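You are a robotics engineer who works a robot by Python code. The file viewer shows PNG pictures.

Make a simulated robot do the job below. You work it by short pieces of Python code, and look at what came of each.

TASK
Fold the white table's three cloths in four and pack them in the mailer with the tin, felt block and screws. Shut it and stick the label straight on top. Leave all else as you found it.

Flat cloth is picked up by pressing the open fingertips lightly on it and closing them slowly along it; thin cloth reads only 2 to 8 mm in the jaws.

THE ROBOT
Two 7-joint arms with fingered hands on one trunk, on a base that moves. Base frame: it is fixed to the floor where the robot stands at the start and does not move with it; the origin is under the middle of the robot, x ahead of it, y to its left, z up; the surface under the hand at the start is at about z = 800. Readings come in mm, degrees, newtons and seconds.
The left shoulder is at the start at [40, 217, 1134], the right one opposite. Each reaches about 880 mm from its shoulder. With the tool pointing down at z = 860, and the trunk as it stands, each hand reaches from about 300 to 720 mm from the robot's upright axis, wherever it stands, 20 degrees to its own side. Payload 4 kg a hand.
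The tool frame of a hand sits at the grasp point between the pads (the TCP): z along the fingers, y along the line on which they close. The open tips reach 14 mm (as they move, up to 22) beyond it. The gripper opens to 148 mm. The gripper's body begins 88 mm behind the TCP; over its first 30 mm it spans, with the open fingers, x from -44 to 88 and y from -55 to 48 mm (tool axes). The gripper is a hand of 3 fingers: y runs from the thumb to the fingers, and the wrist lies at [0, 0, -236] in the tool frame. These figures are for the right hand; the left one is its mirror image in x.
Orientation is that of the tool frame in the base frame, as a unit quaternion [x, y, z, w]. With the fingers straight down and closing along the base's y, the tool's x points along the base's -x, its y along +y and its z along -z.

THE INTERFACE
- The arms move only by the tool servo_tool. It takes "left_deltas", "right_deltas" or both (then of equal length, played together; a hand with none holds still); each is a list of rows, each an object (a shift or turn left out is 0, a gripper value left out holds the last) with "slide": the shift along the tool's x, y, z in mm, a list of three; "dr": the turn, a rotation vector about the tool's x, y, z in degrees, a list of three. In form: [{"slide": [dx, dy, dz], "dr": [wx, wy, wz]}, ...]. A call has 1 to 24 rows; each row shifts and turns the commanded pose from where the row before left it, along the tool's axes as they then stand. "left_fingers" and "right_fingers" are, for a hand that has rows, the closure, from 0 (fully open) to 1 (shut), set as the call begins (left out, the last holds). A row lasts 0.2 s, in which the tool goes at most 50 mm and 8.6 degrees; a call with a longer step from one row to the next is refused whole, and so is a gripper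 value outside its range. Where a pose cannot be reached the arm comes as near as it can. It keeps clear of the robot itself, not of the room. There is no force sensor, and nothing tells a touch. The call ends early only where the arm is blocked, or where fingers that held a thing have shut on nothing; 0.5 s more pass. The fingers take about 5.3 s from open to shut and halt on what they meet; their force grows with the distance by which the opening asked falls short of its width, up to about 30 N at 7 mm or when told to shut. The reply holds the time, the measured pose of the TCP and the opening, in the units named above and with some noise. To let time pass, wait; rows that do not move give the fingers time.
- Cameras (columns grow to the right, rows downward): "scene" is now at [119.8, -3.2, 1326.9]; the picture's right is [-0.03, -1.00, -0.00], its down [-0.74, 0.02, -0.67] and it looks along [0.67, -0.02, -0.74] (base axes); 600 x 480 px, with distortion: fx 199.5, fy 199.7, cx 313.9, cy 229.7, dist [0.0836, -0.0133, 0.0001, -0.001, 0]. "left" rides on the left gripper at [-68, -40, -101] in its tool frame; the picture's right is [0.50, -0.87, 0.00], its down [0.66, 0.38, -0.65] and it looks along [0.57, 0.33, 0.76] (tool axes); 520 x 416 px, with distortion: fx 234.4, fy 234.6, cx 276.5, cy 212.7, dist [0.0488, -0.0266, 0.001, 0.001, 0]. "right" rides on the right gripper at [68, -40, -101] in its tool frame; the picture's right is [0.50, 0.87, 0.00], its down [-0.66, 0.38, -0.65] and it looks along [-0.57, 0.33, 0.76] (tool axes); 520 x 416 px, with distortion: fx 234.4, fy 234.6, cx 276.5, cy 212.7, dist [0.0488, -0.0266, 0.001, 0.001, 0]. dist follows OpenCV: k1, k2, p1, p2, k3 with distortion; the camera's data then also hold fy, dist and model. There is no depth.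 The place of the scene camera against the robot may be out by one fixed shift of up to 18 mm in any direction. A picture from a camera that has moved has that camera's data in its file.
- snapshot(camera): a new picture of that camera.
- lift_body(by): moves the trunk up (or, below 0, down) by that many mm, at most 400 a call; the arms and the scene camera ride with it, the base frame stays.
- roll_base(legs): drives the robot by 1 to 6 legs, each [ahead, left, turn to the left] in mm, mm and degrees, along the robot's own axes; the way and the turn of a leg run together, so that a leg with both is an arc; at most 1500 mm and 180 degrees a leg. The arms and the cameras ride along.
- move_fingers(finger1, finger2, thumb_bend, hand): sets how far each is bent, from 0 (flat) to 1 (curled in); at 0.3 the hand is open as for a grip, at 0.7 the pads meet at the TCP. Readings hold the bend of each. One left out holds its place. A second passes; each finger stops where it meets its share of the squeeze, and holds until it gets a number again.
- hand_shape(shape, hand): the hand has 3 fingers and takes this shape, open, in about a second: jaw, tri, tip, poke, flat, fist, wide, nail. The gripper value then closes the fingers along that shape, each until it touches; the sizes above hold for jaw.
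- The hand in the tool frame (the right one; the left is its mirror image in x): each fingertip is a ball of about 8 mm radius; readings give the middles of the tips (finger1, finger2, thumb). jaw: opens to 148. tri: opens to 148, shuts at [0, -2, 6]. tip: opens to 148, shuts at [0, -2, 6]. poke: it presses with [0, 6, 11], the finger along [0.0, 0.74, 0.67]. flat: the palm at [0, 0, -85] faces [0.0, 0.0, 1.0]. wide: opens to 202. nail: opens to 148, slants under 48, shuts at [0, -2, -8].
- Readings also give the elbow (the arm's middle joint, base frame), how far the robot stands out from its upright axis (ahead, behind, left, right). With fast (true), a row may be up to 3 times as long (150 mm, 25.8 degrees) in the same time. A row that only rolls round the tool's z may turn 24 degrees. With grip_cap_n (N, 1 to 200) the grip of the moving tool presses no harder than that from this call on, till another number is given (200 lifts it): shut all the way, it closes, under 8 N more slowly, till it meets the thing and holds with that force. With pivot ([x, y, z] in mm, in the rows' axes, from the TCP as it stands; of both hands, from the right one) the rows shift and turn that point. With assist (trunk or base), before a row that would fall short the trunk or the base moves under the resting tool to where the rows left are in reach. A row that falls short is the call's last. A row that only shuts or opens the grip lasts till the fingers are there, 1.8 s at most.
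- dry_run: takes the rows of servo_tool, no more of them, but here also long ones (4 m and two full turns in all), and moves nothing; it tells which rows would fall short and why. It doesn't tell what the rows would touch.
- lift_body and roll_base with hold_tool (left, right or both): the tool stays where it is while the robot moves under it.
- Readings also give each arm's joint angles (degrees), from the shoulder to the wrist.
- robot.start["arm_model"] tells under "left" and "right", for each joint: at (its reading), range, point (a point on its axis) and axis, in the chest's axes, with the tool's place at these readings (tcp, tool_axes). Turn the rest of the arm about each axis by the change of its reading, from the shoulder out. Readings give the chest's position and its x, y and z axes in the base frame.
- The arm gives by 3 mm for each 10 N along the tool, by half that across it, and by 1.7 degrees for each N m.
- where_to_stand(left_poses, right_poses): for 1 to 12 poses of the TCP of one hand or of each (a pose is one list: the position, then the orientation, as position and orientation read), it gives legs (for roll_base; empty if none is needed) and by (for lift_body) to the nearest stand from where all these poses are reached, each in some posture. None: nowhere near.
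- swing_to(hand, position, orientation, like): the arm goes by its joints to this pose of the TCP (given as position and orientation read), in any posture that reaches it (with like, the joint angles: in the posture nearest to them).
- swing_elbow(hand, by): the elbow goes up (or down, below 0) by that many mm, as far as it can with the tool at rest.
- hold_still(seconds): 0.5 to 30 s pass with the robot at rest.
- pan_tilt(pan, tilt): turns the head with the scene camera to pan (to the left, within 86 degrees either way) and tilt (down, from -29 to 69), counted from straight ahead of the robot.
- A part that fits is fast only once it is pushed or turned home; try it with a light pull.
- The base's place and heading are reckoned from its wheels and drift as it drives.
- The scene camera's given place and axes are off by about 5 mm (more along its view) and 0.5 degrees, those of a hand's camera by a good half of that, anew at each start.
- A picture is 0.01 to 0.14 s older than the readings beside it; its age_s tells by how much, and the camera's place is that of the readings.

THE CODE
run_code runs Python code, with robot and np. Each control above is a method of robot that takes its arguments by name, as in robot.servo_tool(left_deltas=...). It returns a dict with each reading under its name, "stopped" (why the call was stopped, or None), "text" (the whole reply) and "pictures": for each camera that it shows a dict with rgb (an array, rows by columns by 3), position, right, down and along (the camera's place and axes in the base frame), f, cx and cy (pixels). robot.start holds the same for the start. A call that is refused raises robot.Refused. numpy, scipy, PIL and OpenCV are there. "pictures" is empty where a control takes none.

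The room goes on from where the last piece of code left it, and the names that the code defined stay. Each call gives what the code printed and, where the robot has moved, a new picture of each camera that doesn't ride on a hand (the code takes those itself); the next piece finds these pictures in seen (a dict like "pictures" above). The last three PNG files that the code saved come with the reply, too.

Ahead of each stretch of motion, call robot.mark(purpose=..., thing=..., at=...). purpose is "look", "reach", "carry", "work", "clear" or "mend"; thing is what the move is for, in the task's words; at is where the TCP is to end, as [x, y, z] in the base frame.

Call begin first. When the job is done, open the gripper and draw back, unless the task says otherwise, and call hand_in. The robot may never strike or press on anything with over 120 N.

Request:
begin()

```text
The code runs in /workdir/runs/start0.
time: 0.0
left_position: [509.0, 146.5, 990.5]
left_orientation: [0.001, 1.0, 0.0, -0.001]
left_grip_width: 148.0
left_shape: jaw
left_bend: [0.3, 0.3, 0.3]
left_fingertips: [[-71.0, 40.8, 6.2], [70.2, 41.5, 6.4], [-0.6, -82.6, 5.7]]
left_joint angles: [102.2, 31.9, -90.8, 96.3, -117.8, 115.7, -63.9]
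left_elbow: [359.0, 384.0, 1202.0]
right_position: [415.6, -178.1, 934.1]
right_orientation: [-0.001, 1.0, 0.0, 0.0]
right_grip_width: 148.0
right_shape: jaw
right_bend: [0.3, 0.3, 0.3]
right_fingertips: [[71.3, 40.9, 6.7], [-70.8, 41.3, 5.8], [0.1, -81.9, 6.2]]
right_joint angles: [86.5, 42.3, -77.5, 121.5, -130.6, 124.3, 125.7]
right_elbow: [330.0, -441.0, 1123.0]
trunk travel left (down, up): [-304.0, 201.0]
robot x, y, heading: [0.8, 1.4, 0.1]
stands out: [600.0, 280.0, 450.0, 510.0]
chest position: [5.3, -0.3, 1133.3]
chest axes: [[1.0, 0.0, -0.0047], [0.0, 1.0, 0.0003], [0.0047, -0.0003, 1.0]]
head pan, tilt: [-1.8, 47.6]
at 0 s; pictures: scene
```

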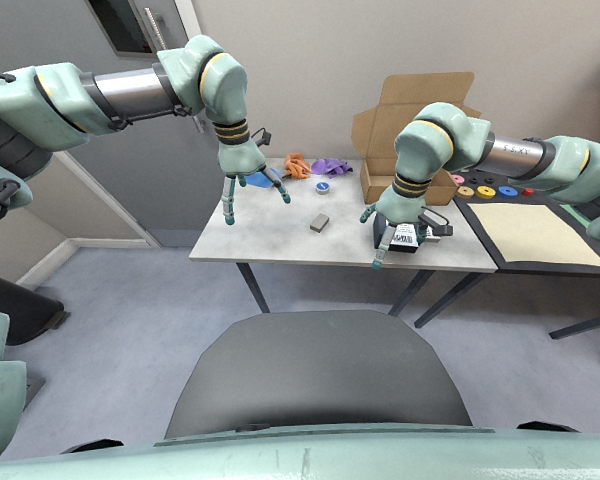

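```python
import numpy as np, cv2, json
from PIL import Image
print(robot.start.keys())
for k,v in robot.start.items():
    if k not in ('pictures','text'): print(k, v)
def save(p,name,s=2,crop=None):
    im=Image.fromarray(np.asarray(p['rgb']).astype(np.uint8))
    if crop: im=im.crop(crop)
    im=im.resize((int(im.width*s),int(im.height*s)),Image.LANCZOS); im.save(name)
P={}
for c in ['scene','left','right']:
    r=robot.snapshot(camera=c)
    P[c]=r['pictures'][c]
    print(c,{k:v for k,v in P[c].items() if k!='rgb'})
save(P['scene'],'s.png',3.5,(180,50,600,300))
save(P['left'],'l.png',2)
save(P['right'],'r.png',2)
```

```text
dict_keys(['stopped', 'text', 'time', 'left_position', 'left_orientation', 'left_grip_width', 'left_shape', 'left_bend', 'left_fingertips', 'left_joint angles', 'left_elbow', 'right_position', 'right_orientation', 'right_grip_width', 'right_shape', 'right_bend', 'right_fingertips', 'right_joint angles', 'right_elbow', 'trunk travel left (down, up)', 'robot x, y, heading', 'stands out', 'chest position', 'chest axes', 'head pan, tilt', 'pictures', 'arm_model'])
stopped None
time 0.0
left_position [509.0, 146.5, 990.5]
left_orientation [0.001, 1.0, 0.0, -0.001]
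left_grip_width 148.0
left_shape jaw
left_bend [0.3, 0.3, 0.3]
left_fingertips [[-71.0, 40.8, 6.2], [70.2, 41.5, 6.4], [-0.6, -82.6, 5.7]]
left_joint angles [102.2, 31.9, -90.8, 96.3, -117.8, 115.7, -63.9]
left_elbow [359.0, 384.0, 1202.0]
right_position [415.6, -178.1, 934.1]
right_orientation [-0.001, 1.0, 0.0, 0.0]
right_grip_width 148.0
right_shape jaw
right_bend [0.3, 0.3, 0.3]
right_fingertips [[71.3, 40.9, 6.7], [-70.8, 41.3, 5.8], [0.1, -81.9, 6.2]]
right_joint angles [86.5, 42.3, -77.5, 121.5, -130.6, 124.3, 125.7]
right_elbow [330.0, -441.0, 1123.0]
trunk travel left (down, up) [-304.0, 201.0]
robot x, y, heading [0.8, 1.4, 0.1]
stands out [600.0, 280.0, 450.0, 510.0]
chest position [5.3, -0.3, 1133.3]
chest axes [[1.0, 0.0, -0.0047], [0.0, 1.0, 0.0003], [0.0047, -0.0003, 1.0]]
head pan, tilt [-1.8, 47.6]
arm_model {'left': {'at': [102.17, 31.9, -90.85, 96.27, -117.84, 115.75, -63.91], 'range': [[-66.0, 170.0], [-23.0, 147.0], [-147.0, 147.0], [2.0, 144.0], [-164.0, 164.0], [-164.0, 164.0], [-172.0, 172.0]], 'point': [[34.7, 146.7, 1.0], [34.7, 216.8, 0.9], [125.5, 274.8, 21.0], [353.1, 384.4, 70.7], [417.4, 317.2, 83.5], [497.7, 147.0, 98.4], [498.2, 147.0, 43.4]], 'axis': [[0.0, -1.0, 0.0003], [-0.2154, 0.0002, 0.9765], [-0.829, -0.5286, -0.1827], [0.2077, 0.0123, -0.9781], [-0.4255, 0.9015, -0.079], [0.3776, 0.7772, 0.5034], [-0.0083, -0.0001, 1.0]], 'slides': [False, False, False, False, False, False, False], 'tcp': [499.7, 147.0, -137.3], 'tool_axes': [[-1.0, 0.0011, -0.0083], [0.0011, 1.0, 0.0001], [0.0083, 0.0001, -1.0]]}, 'right': {'at': [86.47, 42.32, -77.49, 121.54, -130.58, 124.32, 125.67], 'range': [[-66.0, 170.0], [-23.0, 147.0], [-147.0, 147.0], [2.0, 144.0], [-164.0, 164.0], [-164.0, 164.0], [-172.0, 172.0]], 'point': [[34.7, -146.1, 1.0], [34.7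, -216.3, 1.0], [115.6, -290.0, -3.5], [324.4, -440.5, -8.9], [370.1, -360.4, 8.3], [404.8, -177.6, 41.2], [405.3, -177.6, -13.8]], 'axis': [[0.0, -1.0, 0.0003], [-0.0569, -0.0003, -0.9984], [0.7382, -0.6733, -0.0419], [-0.09, -0.1599, 0.983], [0.1835, 0.9675, 0.1742], [-0.5013, 0.703, -0.5045], [0.0086, 0.0, -1.0]], 'slides': [False, False, False, False, False, False, False], 'tcp': [406.8, -177.6, -194.4], 'tool_axes': [[-1.0, -0.0011, -0.0087], [-0.0011, 1.0, 0.0], [0.0086, 0.0, -1.0]]}}
scene {'position': array([ 119.8,   -3.2, 1326.9]), 'right': array([-3.110e-02, -9.995e-01, -1.000e-04]), 'down': array([-0.7418,  0.0231, -0.6703]), 'along': array([ 0.6699, -0.0207, -0.7421]), 'f': 199.5, 'cx': 313.9, 'cy': 229.7, 'fy': 199.7, 'dist': array([ 0.0836, -0.0133,  0.0001, -0.001 ,  0.    ]), 'model': 'radial', 'age_s': 0.025}
left {'position': array([ 577.8,  107.3, 1092.8]), 'right': array([-0.4992, -0.8665,  0.0016]), 'down': array([-0.6537,  0.3778,  0.6556]), 'along': array([-0.5687,  0.3262, -0.7551]), 'f': 234.4, 'cx': 276.5, 'cy': 212.7, 'fy': 234.6, 'dist': array([ 0.0488, -0.0266,  0.001 ,  0.001 ,  0.    ]), 'model': 'radial', 'age_s': 0.019}
right {'position': array([ 347. , -218.1, 1034.4]), 'right': array([-0.5025,  0.8646,  0.001 ]), 'down': array([0.6557, 0.3803, 0.6523]), 'along': array([ 0.5636,  0.3284, -0.758 ]), 'f': 234.4, 'cx': 276.5, 'cy': 212.7, 'fy': 234.6, 'dist': array([ 0.0488, -0.0266,  0.001 ,  0.001 ,  0.    ]), 'model': 'radial', 'age_s': 0.034}
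at 0 s; pictures: s.png, l.png, r.png
```

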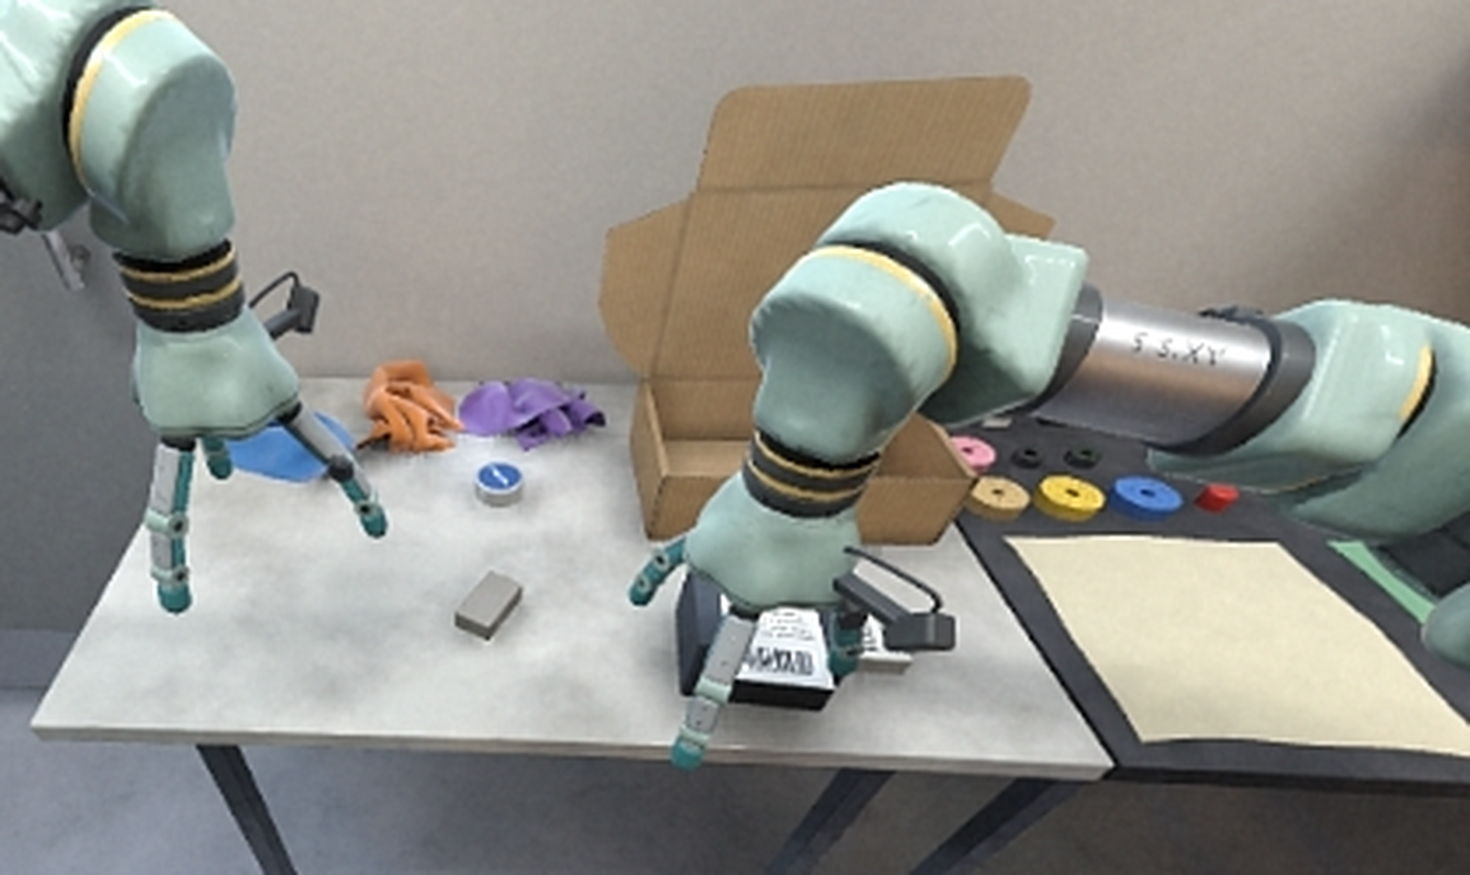

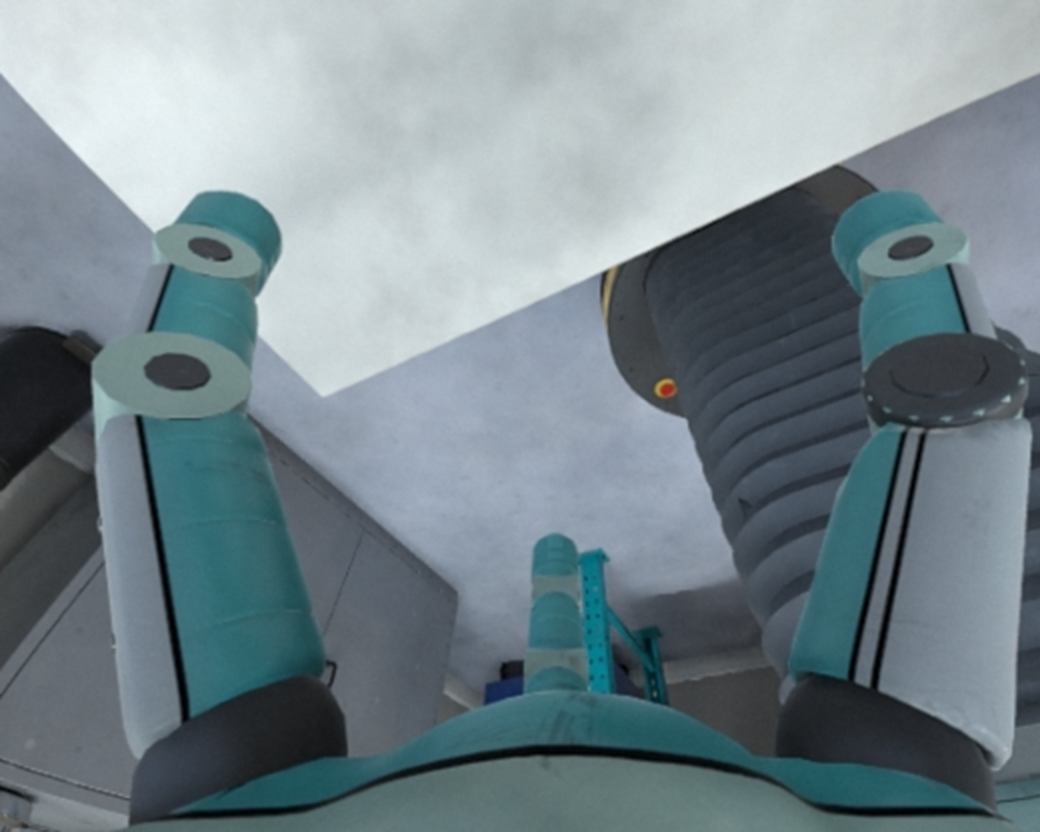

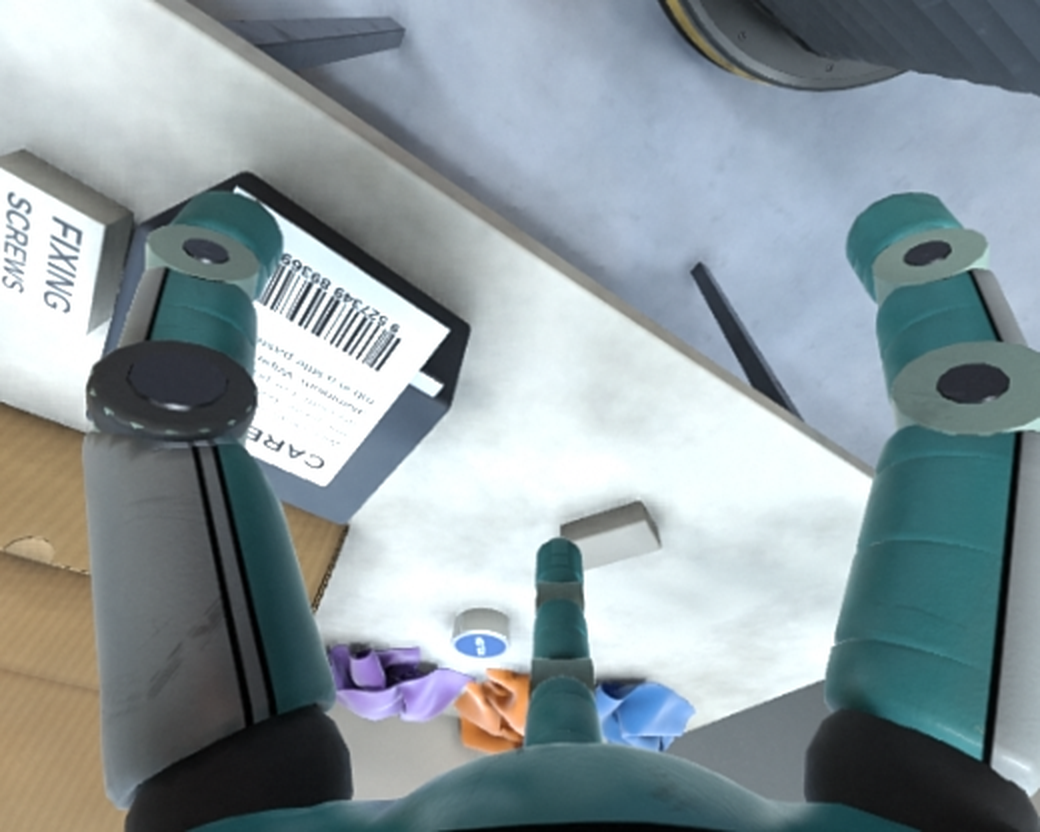

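```python
import time, datetime
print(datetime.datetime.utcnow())
from scipy.spatial.transform import Rotation as Rot
def K(p): return np.array([[p['f'],0,p['cx']],[0,p.get('fy',p['f']),p['cy']],[0,0,1.]])
def Rc(p):
    R=np.array([p['right'],p['down'],p['along']],float)
    u,_,vt=np.linalg.svd(R); return u@vt
def ray(p,uv):
    uv=np.array(uv,float).reshape(-1,1,2)
    n=cv2.undistortPoints(uv,K(p),np.array(p['dist'])).reshape(-1,2)
    d=np.c_[n,np.ones(len(n))]@Rc(p)
    return d/np.linalg.norm(d,axis=1)[:,None]
def onz(p,uv,z):
    d=ray(p,uv); o=np.array(p['position'])
    t=(z-o[2])/d[:,2]
    return o+d*t[:,None]
def proj(p,X):
    X=np.array(X,float).reshape(-1,3)
    Xc=(X-np.array(p['position']))@Rc(p).T
    uv,_=cv2.projectPoints(Xc,np.zeros(3),np.zeros(3),K(p),np.array(p['dist']))
    return uv.reshape(-1,2)
def tri(obs):
    A=np.zeros((3,3));b=np.zeros(3)
    for p,uv in obs:
        d=ray(p,uv)[0];M=np.eye(3)-np.outer(d,d);A+=M;b+=M@np.array(p['position'])
    X=np.linalg.solve(A,b)
    return X.round(1),[np.round(proj(p,X)[0]-np.array(uv),1).tolist() for p,uv in obs]
def snap(c,n=1):
    ims=[]
    for i in range(n):
        p=robot.snapshot(camera=c)['pictures'][c]; ims.append(np.asarray(p['rgb']).astype(float))
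    p=dict(p); p['rgb']=np.mean(ims,0).round().astype(np.uint8); return p
def ortho(p,z,xr,yr,s=2,name=None,grid=50):
    # top view: up = +x, left = +y
    xs=np.arange(xr[1],xr[0],-1/s); ys=np.arange(yr[1],yr[0],-1/s)
    Y,X=np.meshgrid(ys,xs)
    Q=np.stack([X,Y,np.full_like(X,z)],-1).reshape(-1,3)
    Xc=(Q-np.array(p['position']))@Rc(p).T
    x=Xc[:,0]/Xc[:,2];y=Xc[:,1]/Xc[:,2];r2=x*x+y*y
    k1,k2,p1,p2,k3=p['dist']
    f=1+k1*r2+k2*r2*r2
    u=p['f']*(x*f+2*p1*x*y+p2*(r2+2*x*x))+p['cx']; v=p['fy']*(y*f+p1*(r2+2*y*y)+2*p2*x*y)+p['cy']
    bad=(Xc[:,2]<=1)|(r2>3.2 if p['f']>220 else r2>4.5); u[bad]=-10
    im=cv2.remap(np.asarray(p['rgb']).astype(np.uint8),u.reshape(X.shape).astype(np.float32),v.reshape(X.shape).astype(np.float32),cv2.INTER_CUBIC)
    if grid:
        ov=im.copy()
        for gx in np.arange(np.ceil(xr[0]/grid)*grid,xr[1],grid):
            r=int(round((xr[1]-gx)*s)); cv2.line(ov,(0,r),(im.shape[1],r),(255,0,0),1)
        for gy in np.arange(np.ceil(yr[0]/grid)*grid,yr[1],grid):
            c=int(round((yr[1]-gy)*s)); cv2.line(ov,(c,0),(c,im.shape[0]),(255,0,0),1)
        im=cv2.addWeighted(im,0.7,ov,0.3,0)
        for gx in np.arange(np.ceil(xr[0]/grid)*grid,xr[1],grid):
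            r=int(round((xr[1]-gx)*s)); cv2.putText(im,str(int(gx)),(2,r-2),0,0.45,(255,0,0),1)
        for gy in np.arange(np.ceil(yr[0]/grid)*grid,yr[1],grid):
            c=int(round((yr[1]-gy)*s)); cv2.putText(im,str(int(gy)),(c+2,12),0,0.45,(255,0,0),1)
    if name: Image.fromarray(im).save(name)
    return im
S0=snap('scene',6); R0=snap('right',4); L0=snap('left',4)
ortho(S0,800,(300,950),(-550,450),1.4,'o.png')
ortho(R0,800,(300,950),(-550,450),1.4,'o2.png')
sc=lambda u,v:(180+u/3.5-0.5,50+v/3.5-0.5)
rc=lambda u,v:(u/2-0.5,v/2-0.5)
print('table corner FL',tri([(S0,sc(31,724)),(L0,rc(324,396))]))
print('tin top',tri([(S0,sc(499,477)),(R0,rc(481,645))]))
print('box FL bottom',tri([(S0,sc(650,540)),(R0,rc(349,523))]))
print(robot.snapshot(camera='scene')['time'])
```

```text
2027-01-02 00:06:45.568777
table corner FL (array([480.9, 356.1, 820.8]), [[0.6, 0.3], [-1.0, 0.7]])
tin top (array([788. , -52.5, 833.6]), [[-1.2, 3.1], [-4.4, 6.1]])
box FL bottom (array([ 690.7, -211.6,  815.4]), [[-1.4, 3.5], [-7.0, 7.5]])
Traceback (most recent call last):
  File "code2", line 67, in <module>
    print(robot.snapshot(camera='scene')['time'])
          ~~~~~~~~~~~~~~~~~~~~~~~~~~~~~~^^^^^^^^
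KeyError: 'time'
at 0 s; pictures: o.png, o2.png
```

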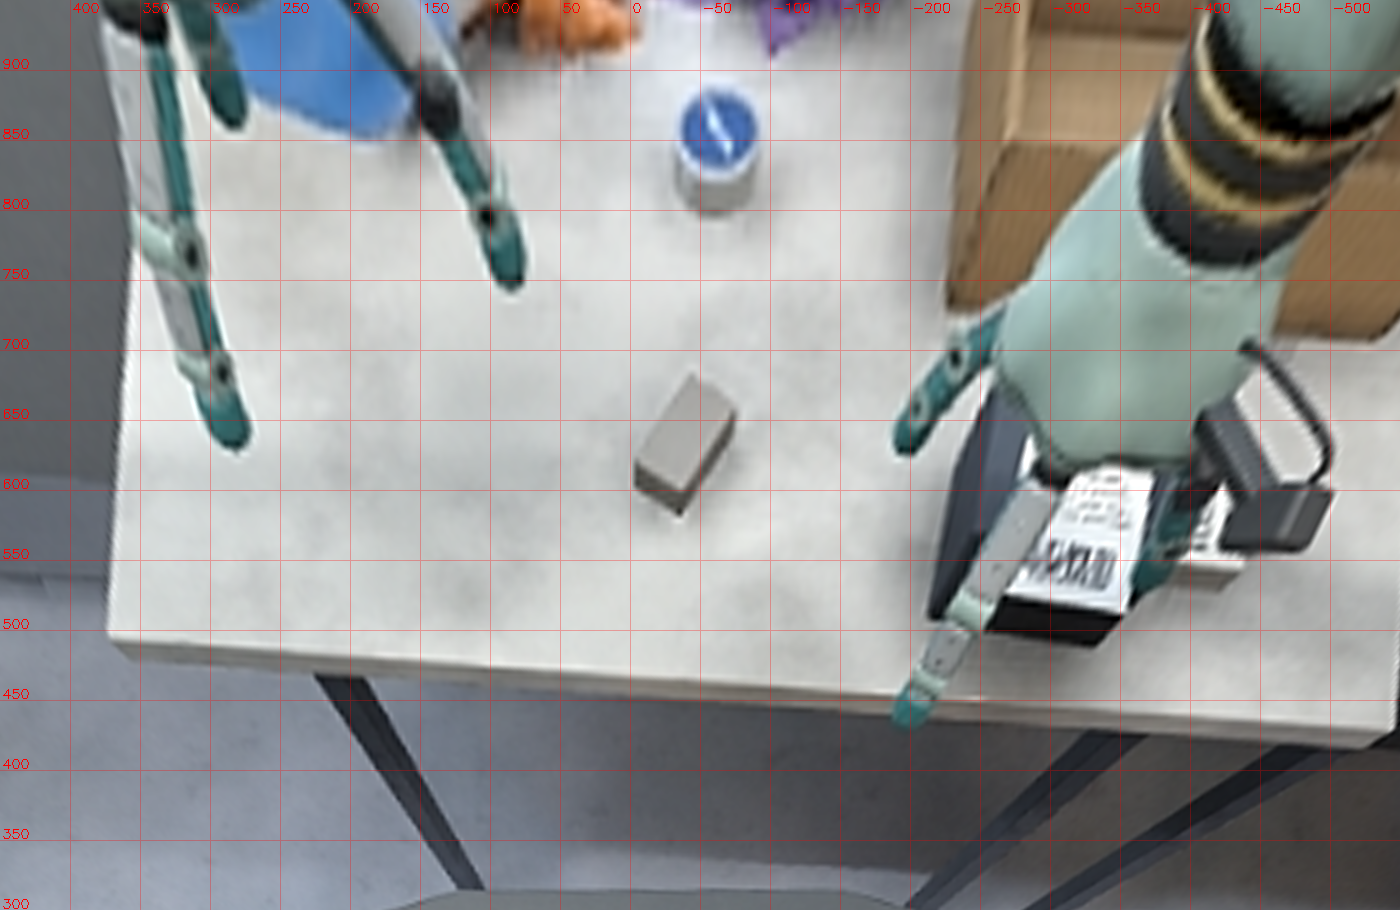

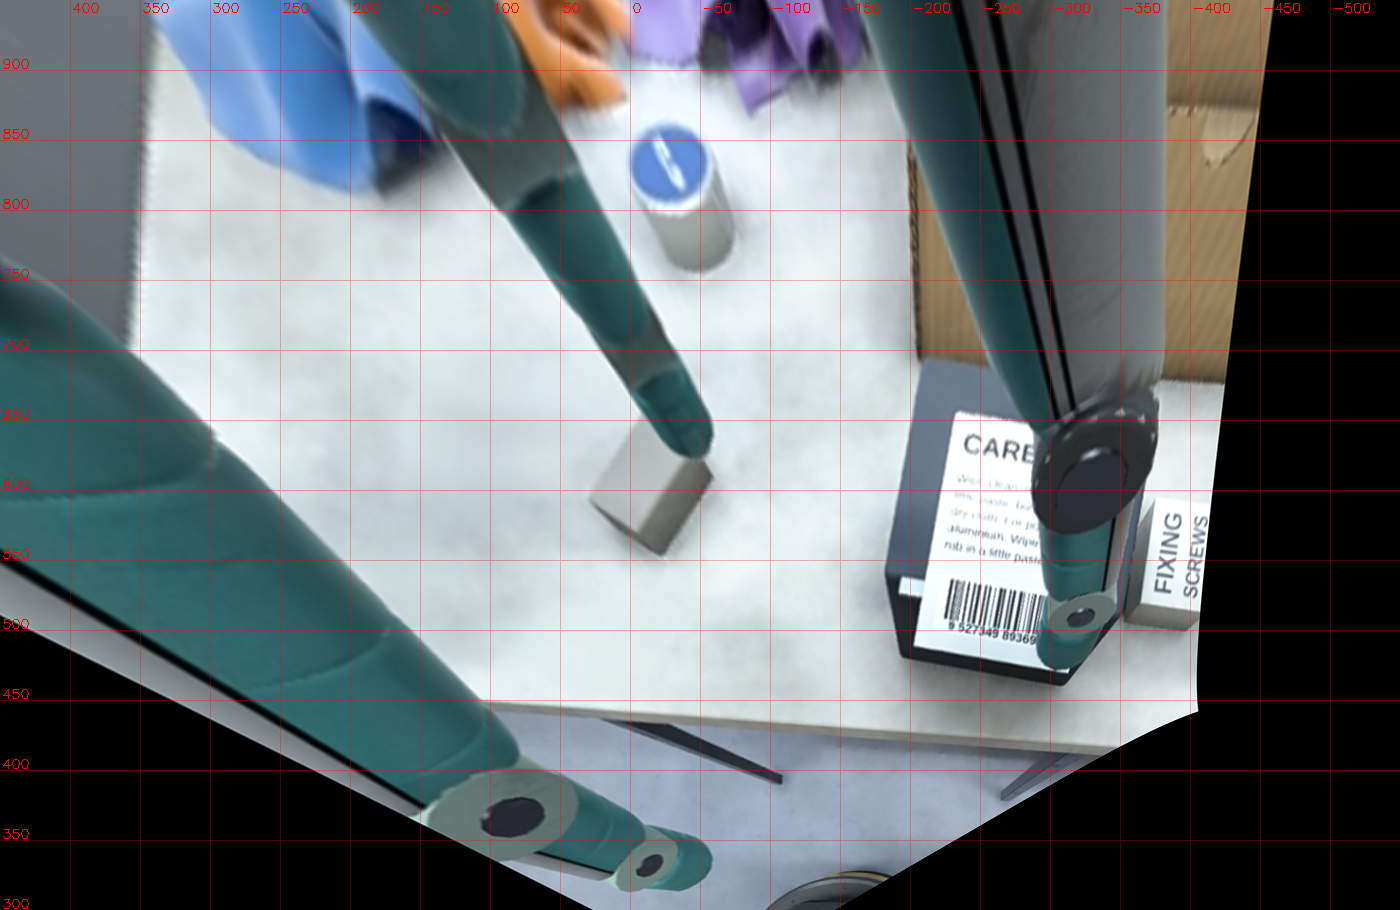

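```python
def zoom(p,box,s,name=None,pts=None,step=10):
    x0,y0,x1,y1=box
    im=np.asarray(p['rgb']).astype(np.uint8)[y0:y1,x0:x1]
    im=cv2.resize(im,None,fx=s,fy=s,interpolation=cv2.INTER_CUBIC)
    f=lambda u,v:(int(round((u-x0+0.5)*s-0.5)),int(round((v-y0+0.5)*s-0.5)))
    for u in range((x0//step+1)*step,x1,step):
        c=f(u,0)[0]; cv2.line(im,(c,0),(c,8),(255,0,0),1)
        if u%(2*step)==0: cv2.putText(im,str(u),(c-12,20),0,0.4,(255,0,0),1)
    for v in range((y0//step+1)*step,y1,step):
        r=f(0,v)[1]; cv2.line(im,(0,r),(8,r),(255,0,0),1)
        if v%(2*step)==0: cv2.putText(im,str(v),(10,r+4),0,0.4,(255,0,0),1)
    if pts is not None:
        for u,v in pts: cv2.drawMarker(im,f(u,v),(255,0,255),cv2.MARKER_CROSS,10,1)
    if name: Image.fromarray(im).save(name)
    return im
st=robot.start
def tipsw(r,h):
    R=Rot.from_quat(r[h+'_orientation']); return np.array(r[h+'_position'])+R.apply(r[h+'_fingertips'])
T=np.r_[tipsw(st,'left'),tipsw(st,'right')]
print(T, proj(S0,T))
zoom(S0,(180,140,340,280),8,'a.png',proj(S0,T))
zoom(S0,(340,150,510,290),8,'b.png',proj(S0,T))
zoom(R0,(0,0,520,416),2.8,'c.png',proj(R0,T[3:]),20)
print(proj(R0,T[3:]),proj(L0,T[:3]))
```

```text
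[[ 580.06891586  187.15793108  984.15793108]
 [ 438.87048066  188.14032952  984.24032952]
 [ 509.42339795   63.8989766   984.7989766 ]
 [ 344.21834268 -137.34268166  927.4       ]
 [ 486.31725848 -136.65848274  928.3       ]
 [ 415.66380004 -260.0000362   927.9       ]] [[239.77761609 190.80065672]
 [226.01366687 228.57512245]
 [283.04838302 207.00679552]
 [370.85477196 273.75291603]
 [358.80773666 226.83066113]
 [414.59099307 246.82891672]]
[[436.99169227 120.52465282]
 [276.90601244 280.11744387]
 [116.74759937 121.61032503]] [[119.18595528 117.75912437]
 [275.42191451 275.81534871]
 [437.71559377 117.09550311]]
at 0 s; pictures: a.png, b.png, c.png
```

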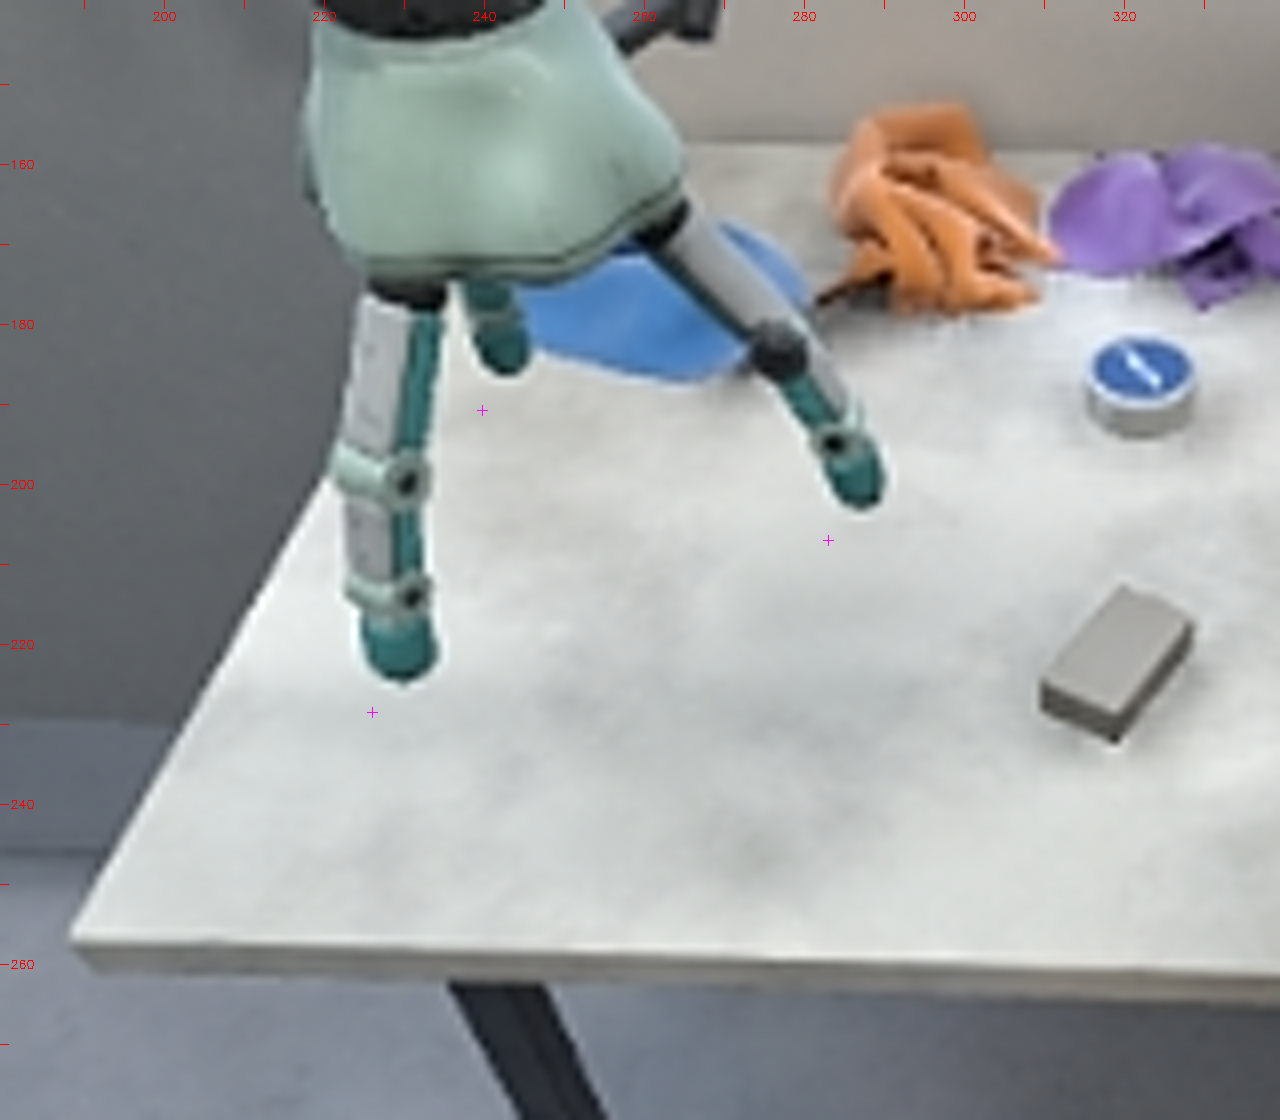

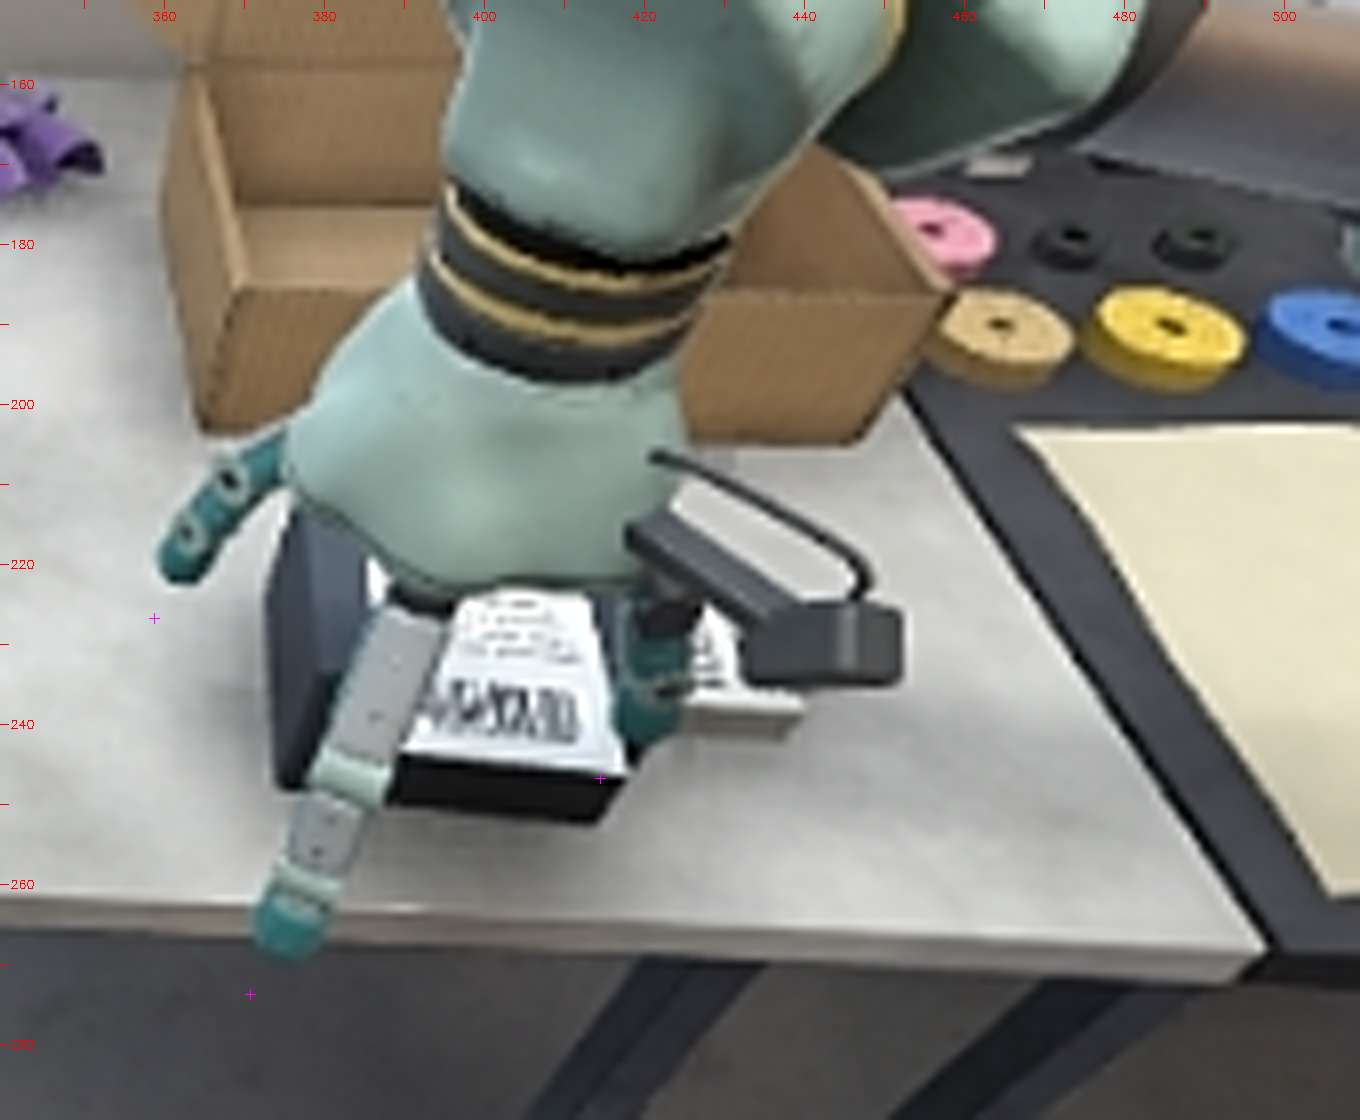

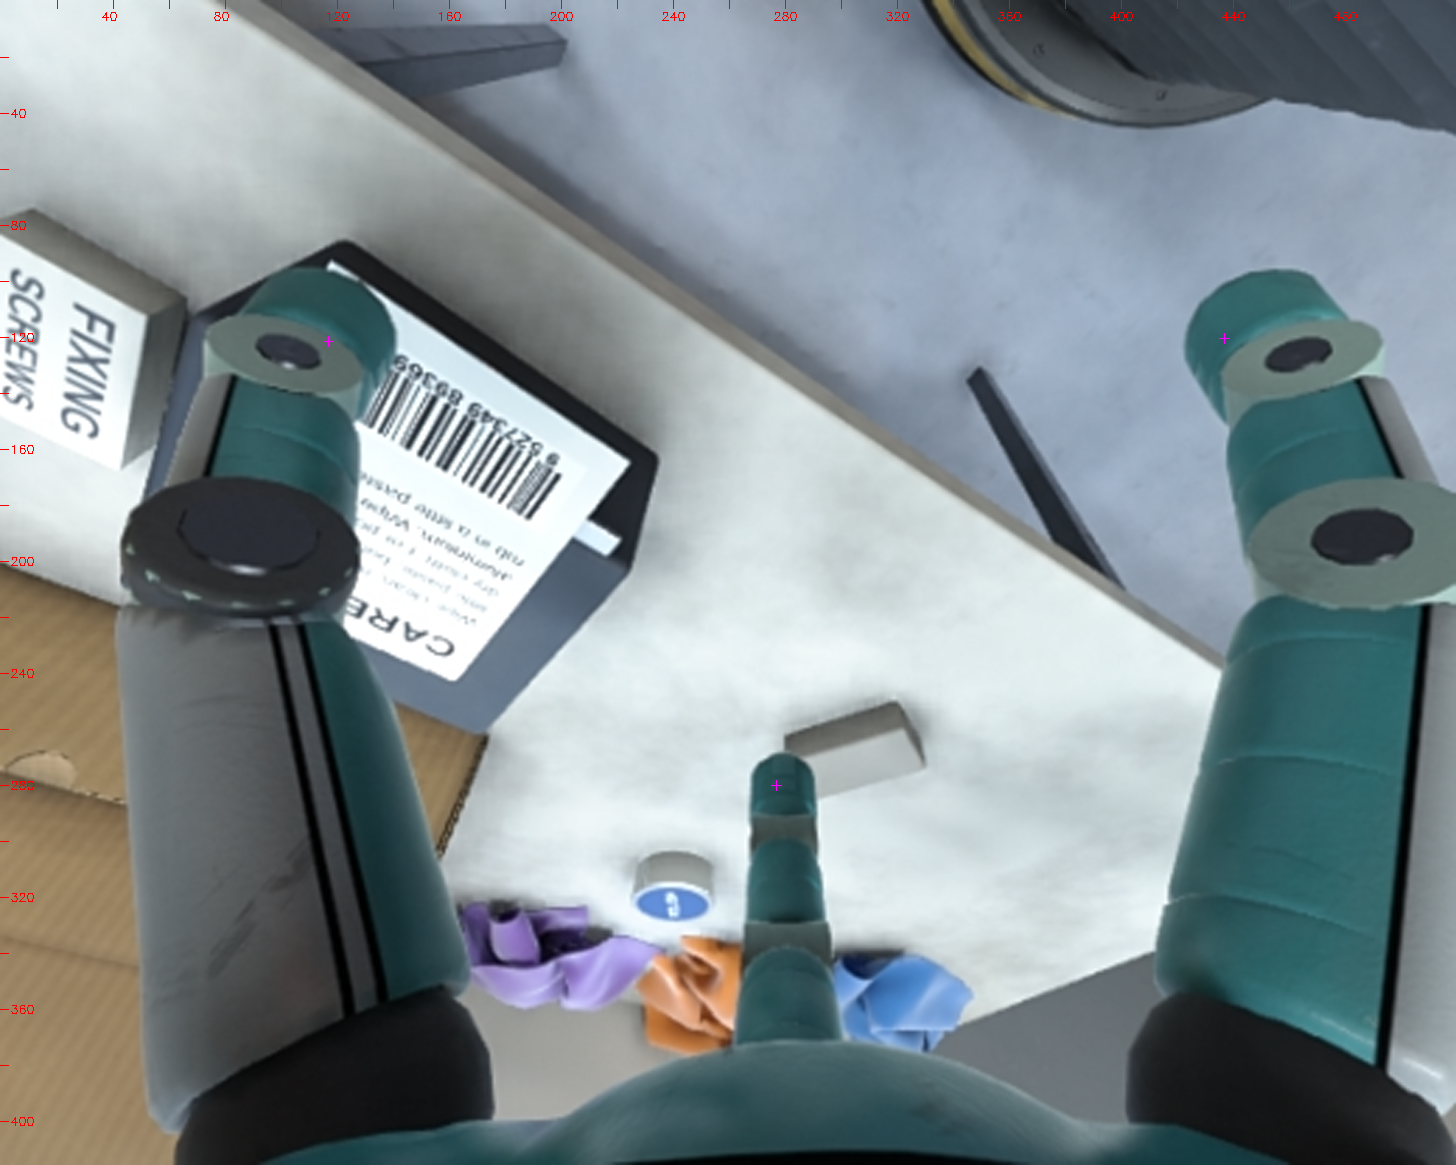

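```python
from scipy.optimize import least_squares
def adj(p,x):
    q=dict(p); R=Rc(p); dR=Rot.from_rotvec(np.radians(x[3:6])).as_matrix()
    R2=dR@R
    q['right'],q['down'],q['along']=R2; q['position']=np.array(p['position'])+x[:3]; return q
uvT=np.array([(242.3,183.3),(229.5,220.5),(286.9,199.6),(375.5,265.8),(362.3,219.5),(420.1,239.5)])
def res(x):
    return np.r_[((proj(adj(S0,x),T)-uvT)/0.5).ravel(),x[:3]/15,x[3:]/0.5]
o=least_squares(res,np.zeros(6)); print(o.x.round(2),o.fun.round(1))
xs=o.x; S0c=adj(S0,xs)
print('table corner FL',tri([(S0c,(188.0,256.4)),(L0,rc(324,396))]))
print('tin top',tri([(S0c,(180+1143/8-.5,140+367/8-.5)),(R0,(673/2.8-.5,902/2.8-.5))]))
print('box FL bottom',tri([(S0c,(340+203/8-.5,150+433/8-.5)),(R0,(489/2.8-.5,733/2.8-.5))]))
zoom(R0,(220,230,350,340),9,'a.png')
zoom(L0,(0,0,520,416),2.5,'b.png',proj(L0,T[:3]),20)
zoom(S0,(330,60,510,220),7,'c.png')
```

```text
[ -8.33   8.87 -14.28   0.31   0.1   -0.  ] [ 0.5  0.4 -0.2 -0.1 -0.9 -0.4  0.4  0.1  1.1  0.5 -0.8 -0.3 -0.6  0.6
 -1.   0.6  0.2 -0. ]
table corner FL (array([473.8, 372.5, 800.2]), [[0.0, 0.0], [-0.0, 0.0]])
tin top (array([786.1, -47.5, 823.1]), [[-0.2, 0.5], [-0.8, 1.1]])
box FL bottom (array([ 694.7, -206.9,  800. ]), [[-0.3, 0.6], [-1.2, 1.3]])
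at 0 s; pictures: a.png, b.png, c.png
```

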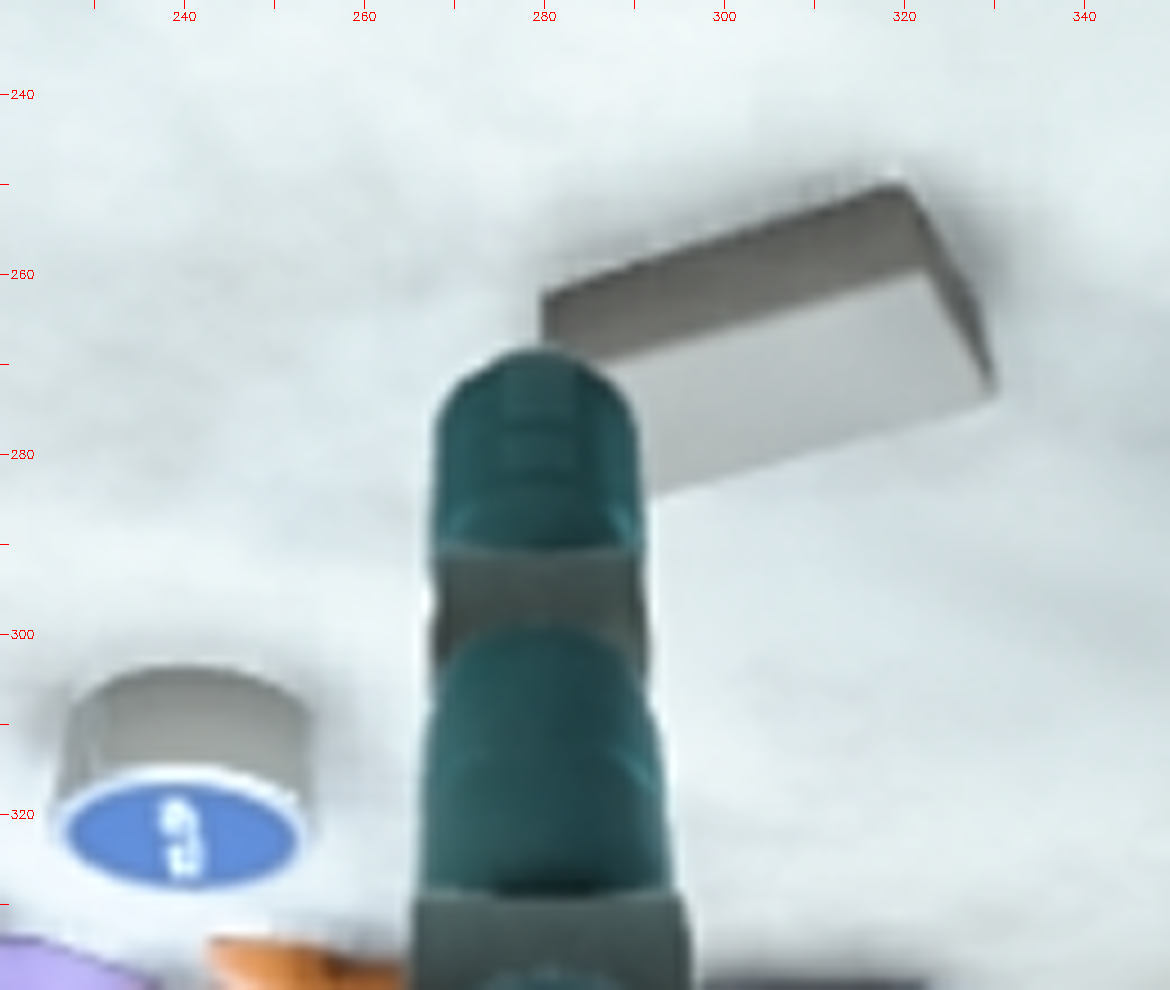

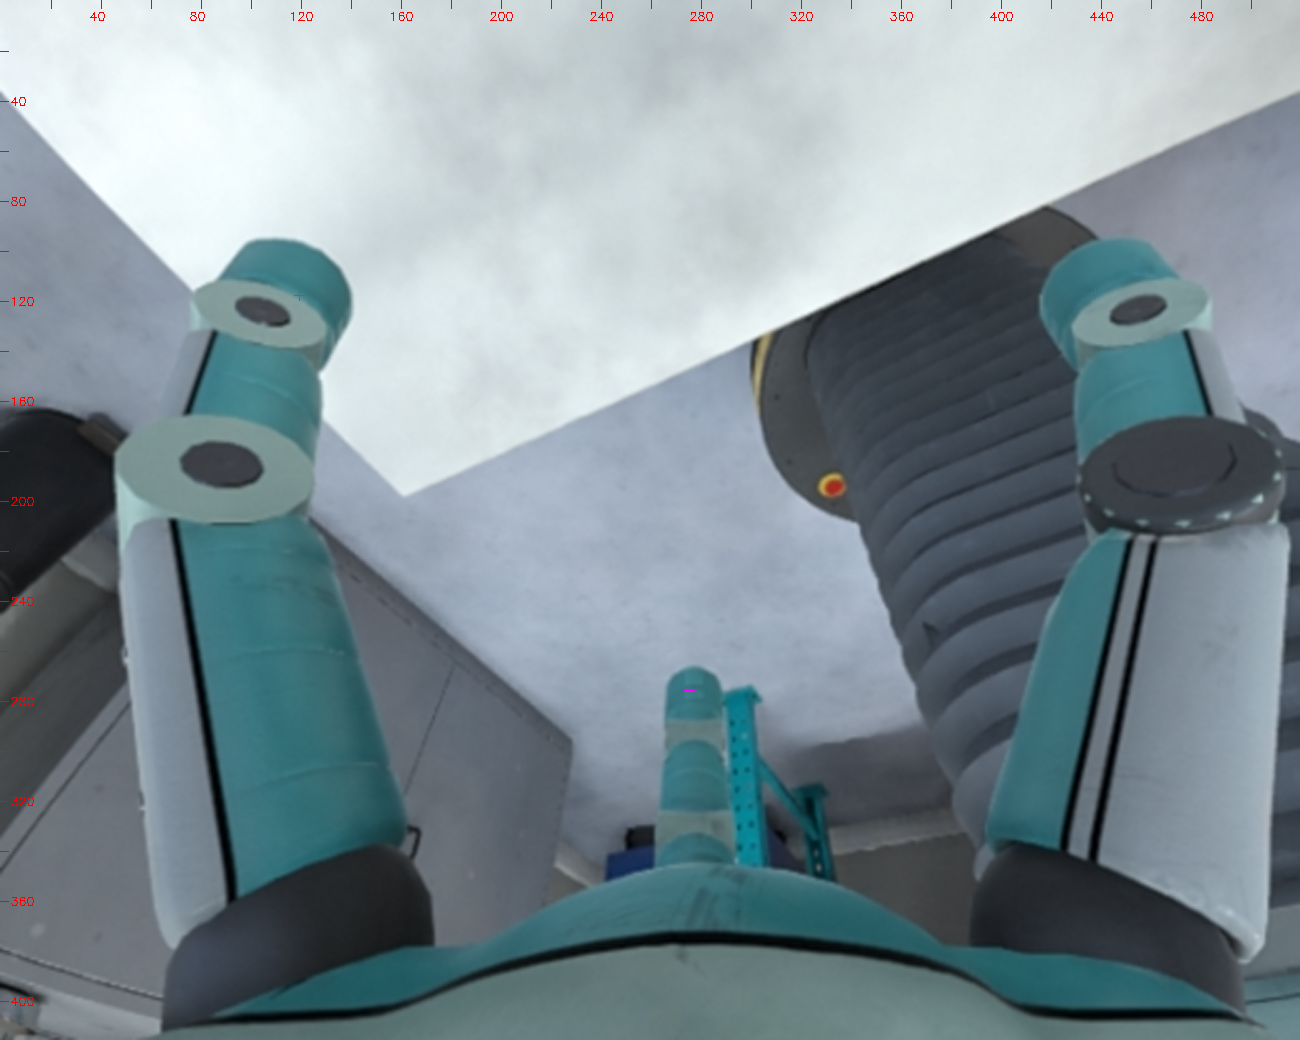

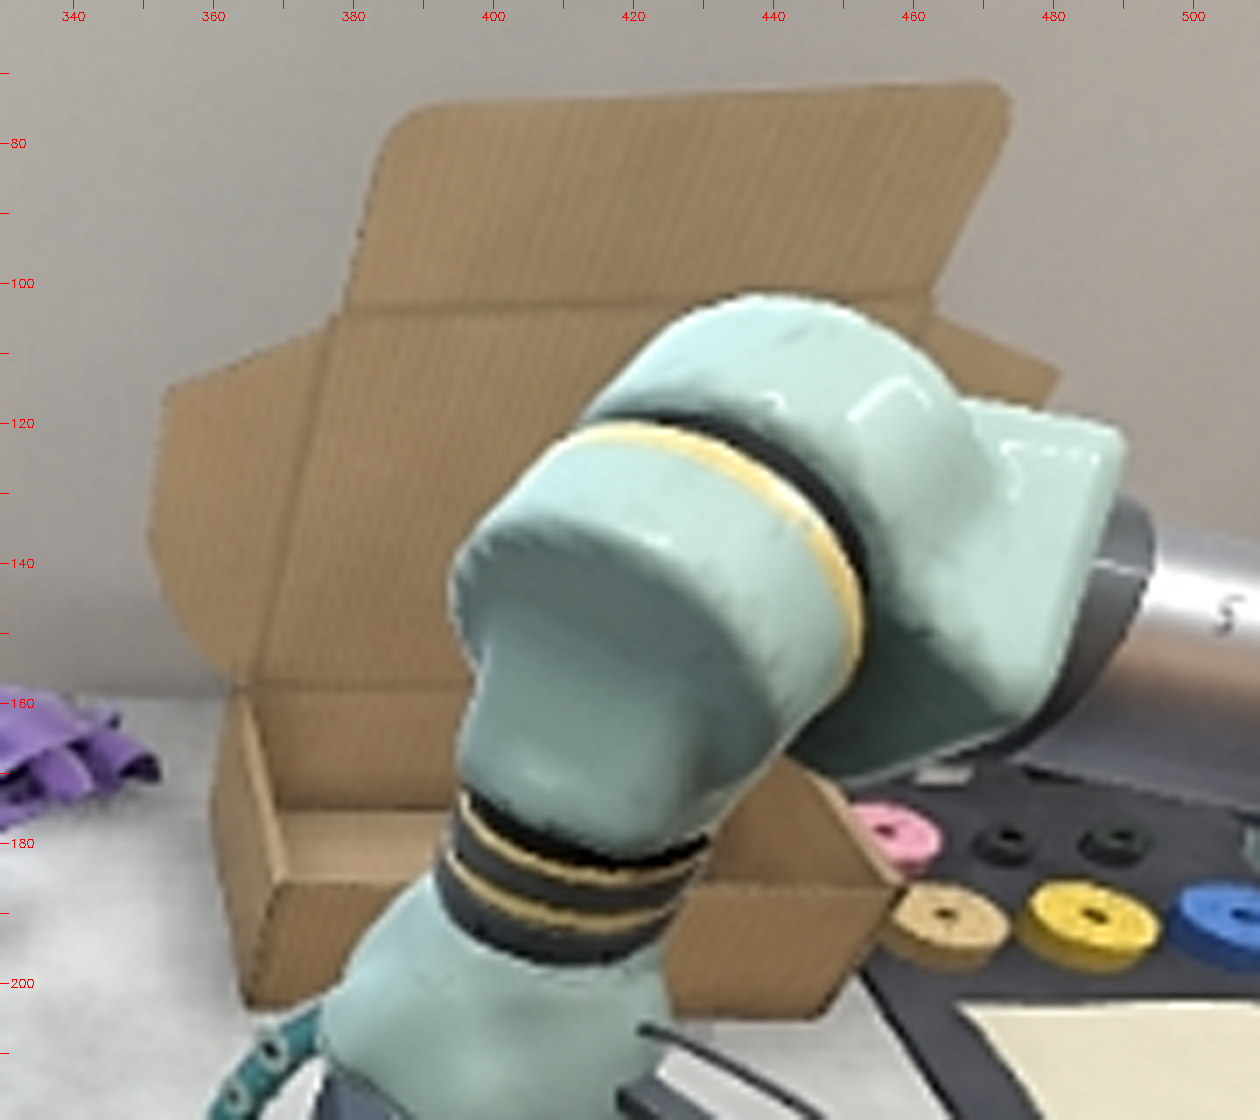

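```python
np.set_printoptions(suppress=True,precision=1,linewidth=160)
def Z(x0,y0,s): return lambda u,v:(x0+(u+.5)/s-.5,y0+(v+.5)/s-.5)
a=Z(180,140,8); b=Z(340,150,8); c=Z(330,60,7); ra=Z(220,230,9); rr=Z(0,0,2.8)
print('felt top',onz(S0c,[a(1124,586),a(1194,624),a(1114,712),a(1041,680)],817))
print('felt bottom',onz(S0c,[a(1117,742)],800),onz(R0,[ra(900,183),ra(541,295)],800))
print(tri([(S0c,a(1114,712)),(R0,ra(924,268))]),tri([(S0c,a(1041,680)),(R0,ra(998,395))]))
print('box bottom',onz(S0c,[b(203,433),b(858,443),c(213,810),c(280,808)],800))
def above(p,uv,xy):
    d=ray(p,uv)[0];o=np.array(p['position']);t=np.dot(np.array(xy)-o[:2],d[:2])/np.dot(d[:2],d[:2]);return o+t*d
B=onz(S0c,[b(203,433),b(858,443),c(213,810),c(280,808)],800)
print('top',above(S0c,b(238,290),B[0,:2]),above(S0c,b(955,290),B[1,:2]),above(S0c,c(233,688),B[2,:2]))
print('table back',onz(S0c,[a(700,142),a(1100,150),b(100,75)],800), 'FR',onz(S0c,[b(1267,948),b(900,398)],800))
print('label',tri([(S0c,b(626,773)),(R0,rr(331,261))]),tri([(S0c,b(400,752)),(R0,rr(631,462))]))
print('holder base',onz(S0c,[b(597,825),b(278,790)],800),onz(R0,[rr(345,240),rr(658,457),rr(630,570)],800))
print('screws',onz(R0,[rr(35,208),rr(188,298)],800),onz(S0c,[b(785,741)],800))
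print('cloths',onz(S0c,[a(530,355),a(690,381),a(815,305),a(1040,297),a(1060,260),a(1205,310),b(103,170)],800))
ortho(S0c,800,(400,1150),(-600,450),1.3,'o.png')
for h,q in (('right',[0,1,0,0]),):
    print(robot.where_to_stand(right_poses=[[900,-100,806,0,1,0,0]]))
print(robot.where_to_stand(left_poses=[[900,200,806,0,1,0,0],[520,200,806,0,1,0,0]]))
```

```text
felt top [[634.8 -31.5 817. ]
 [609.6 -61.  817. ]
 [558.6 -23.4 817. ]
 [577.9   6.8 817. ]]
felt bottom [[556.7 -24.9 800. ]] [[552.9 -22.4 800. ]
 [609.7 -59.3 800. ]]
(array([552. , -23. , 821.1]), [[-0.0, 0.6], [-0.6, 1.4]]) (array([570.8,   6.9, 822.5]), [[-0.0, 0.4], [-0.4, 0.9]])
box bottom [[ 697.9 -208.8  800. ]
 [ 677.6 -507.3  800. ]
 [ 890.2 -224.2  800. ]
 [ 890.3 -267.1  800. ]]
top [ 698.1 -208.2  882.6] [ 679.  -505.8  884.2] [ 890.9 -221.5  882.1]
table back [[1060.   211.6  800. ]
 [1045.4  -37.4  800. ]
 [1032.2 -210.2  800. ]] FR [[ 409.3 -518.8  800. ]
 [ 708.5 -540.7  800. ]]
label (array([ 427.7, -278.6,  882.4]), [[0.4, 0.3], [1.2, 2.5]]) (array([ 439.4, -207.6,  882.1]), [[0.0, 0.0], [-0.0, 0.2]])
holder base [[ 465.2 -312.   800. ]
 [ 484.6 -195.6  800. ]] [[ 460.8 -309.4  800. ]
 [ 481.5 -193.5  800. ]
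 [ 540.7 -181.6  800. ]]
screws [[ 498.9 -395.6  800. ]
 [ 505.9 -352.2  800. ]] [[ 503.9 -398.9  800. ]]
cloths [[ 839.4  274.8  800. ]
 [ 815.3  187.9  800. ]
 [ 883.4  127.7  800. ]
 [ 888.     2.6  800. ]
 [ 924.6   -9.5  800. ]
 [ 872.5  -88.8  800. ]
 [ 927.6 -196.1  800. ]]
{'stopped': None, 'text': 'legs: [[225.0, 0.0, 0.0], [0.0, 0.0, 60.0]]\nby: -100.0', 'legs': [[225.0, 0.0, 0.0], [0.0, 0.0, 60.0]], 'by': -100.0, 'pictures': {}}
{'stopped': None, 'text': 'legs: [[225.0, 0.0, 0.0], [0.0, 0.0, -90.0]]\nby: 0.0', 'legs': [[225.0, 0.0, 0.0], [0.0, 0.0, -90.0]], 'by': 0.0, 'pictures': {}}
at 0 s; pictures: scene, o.png
```

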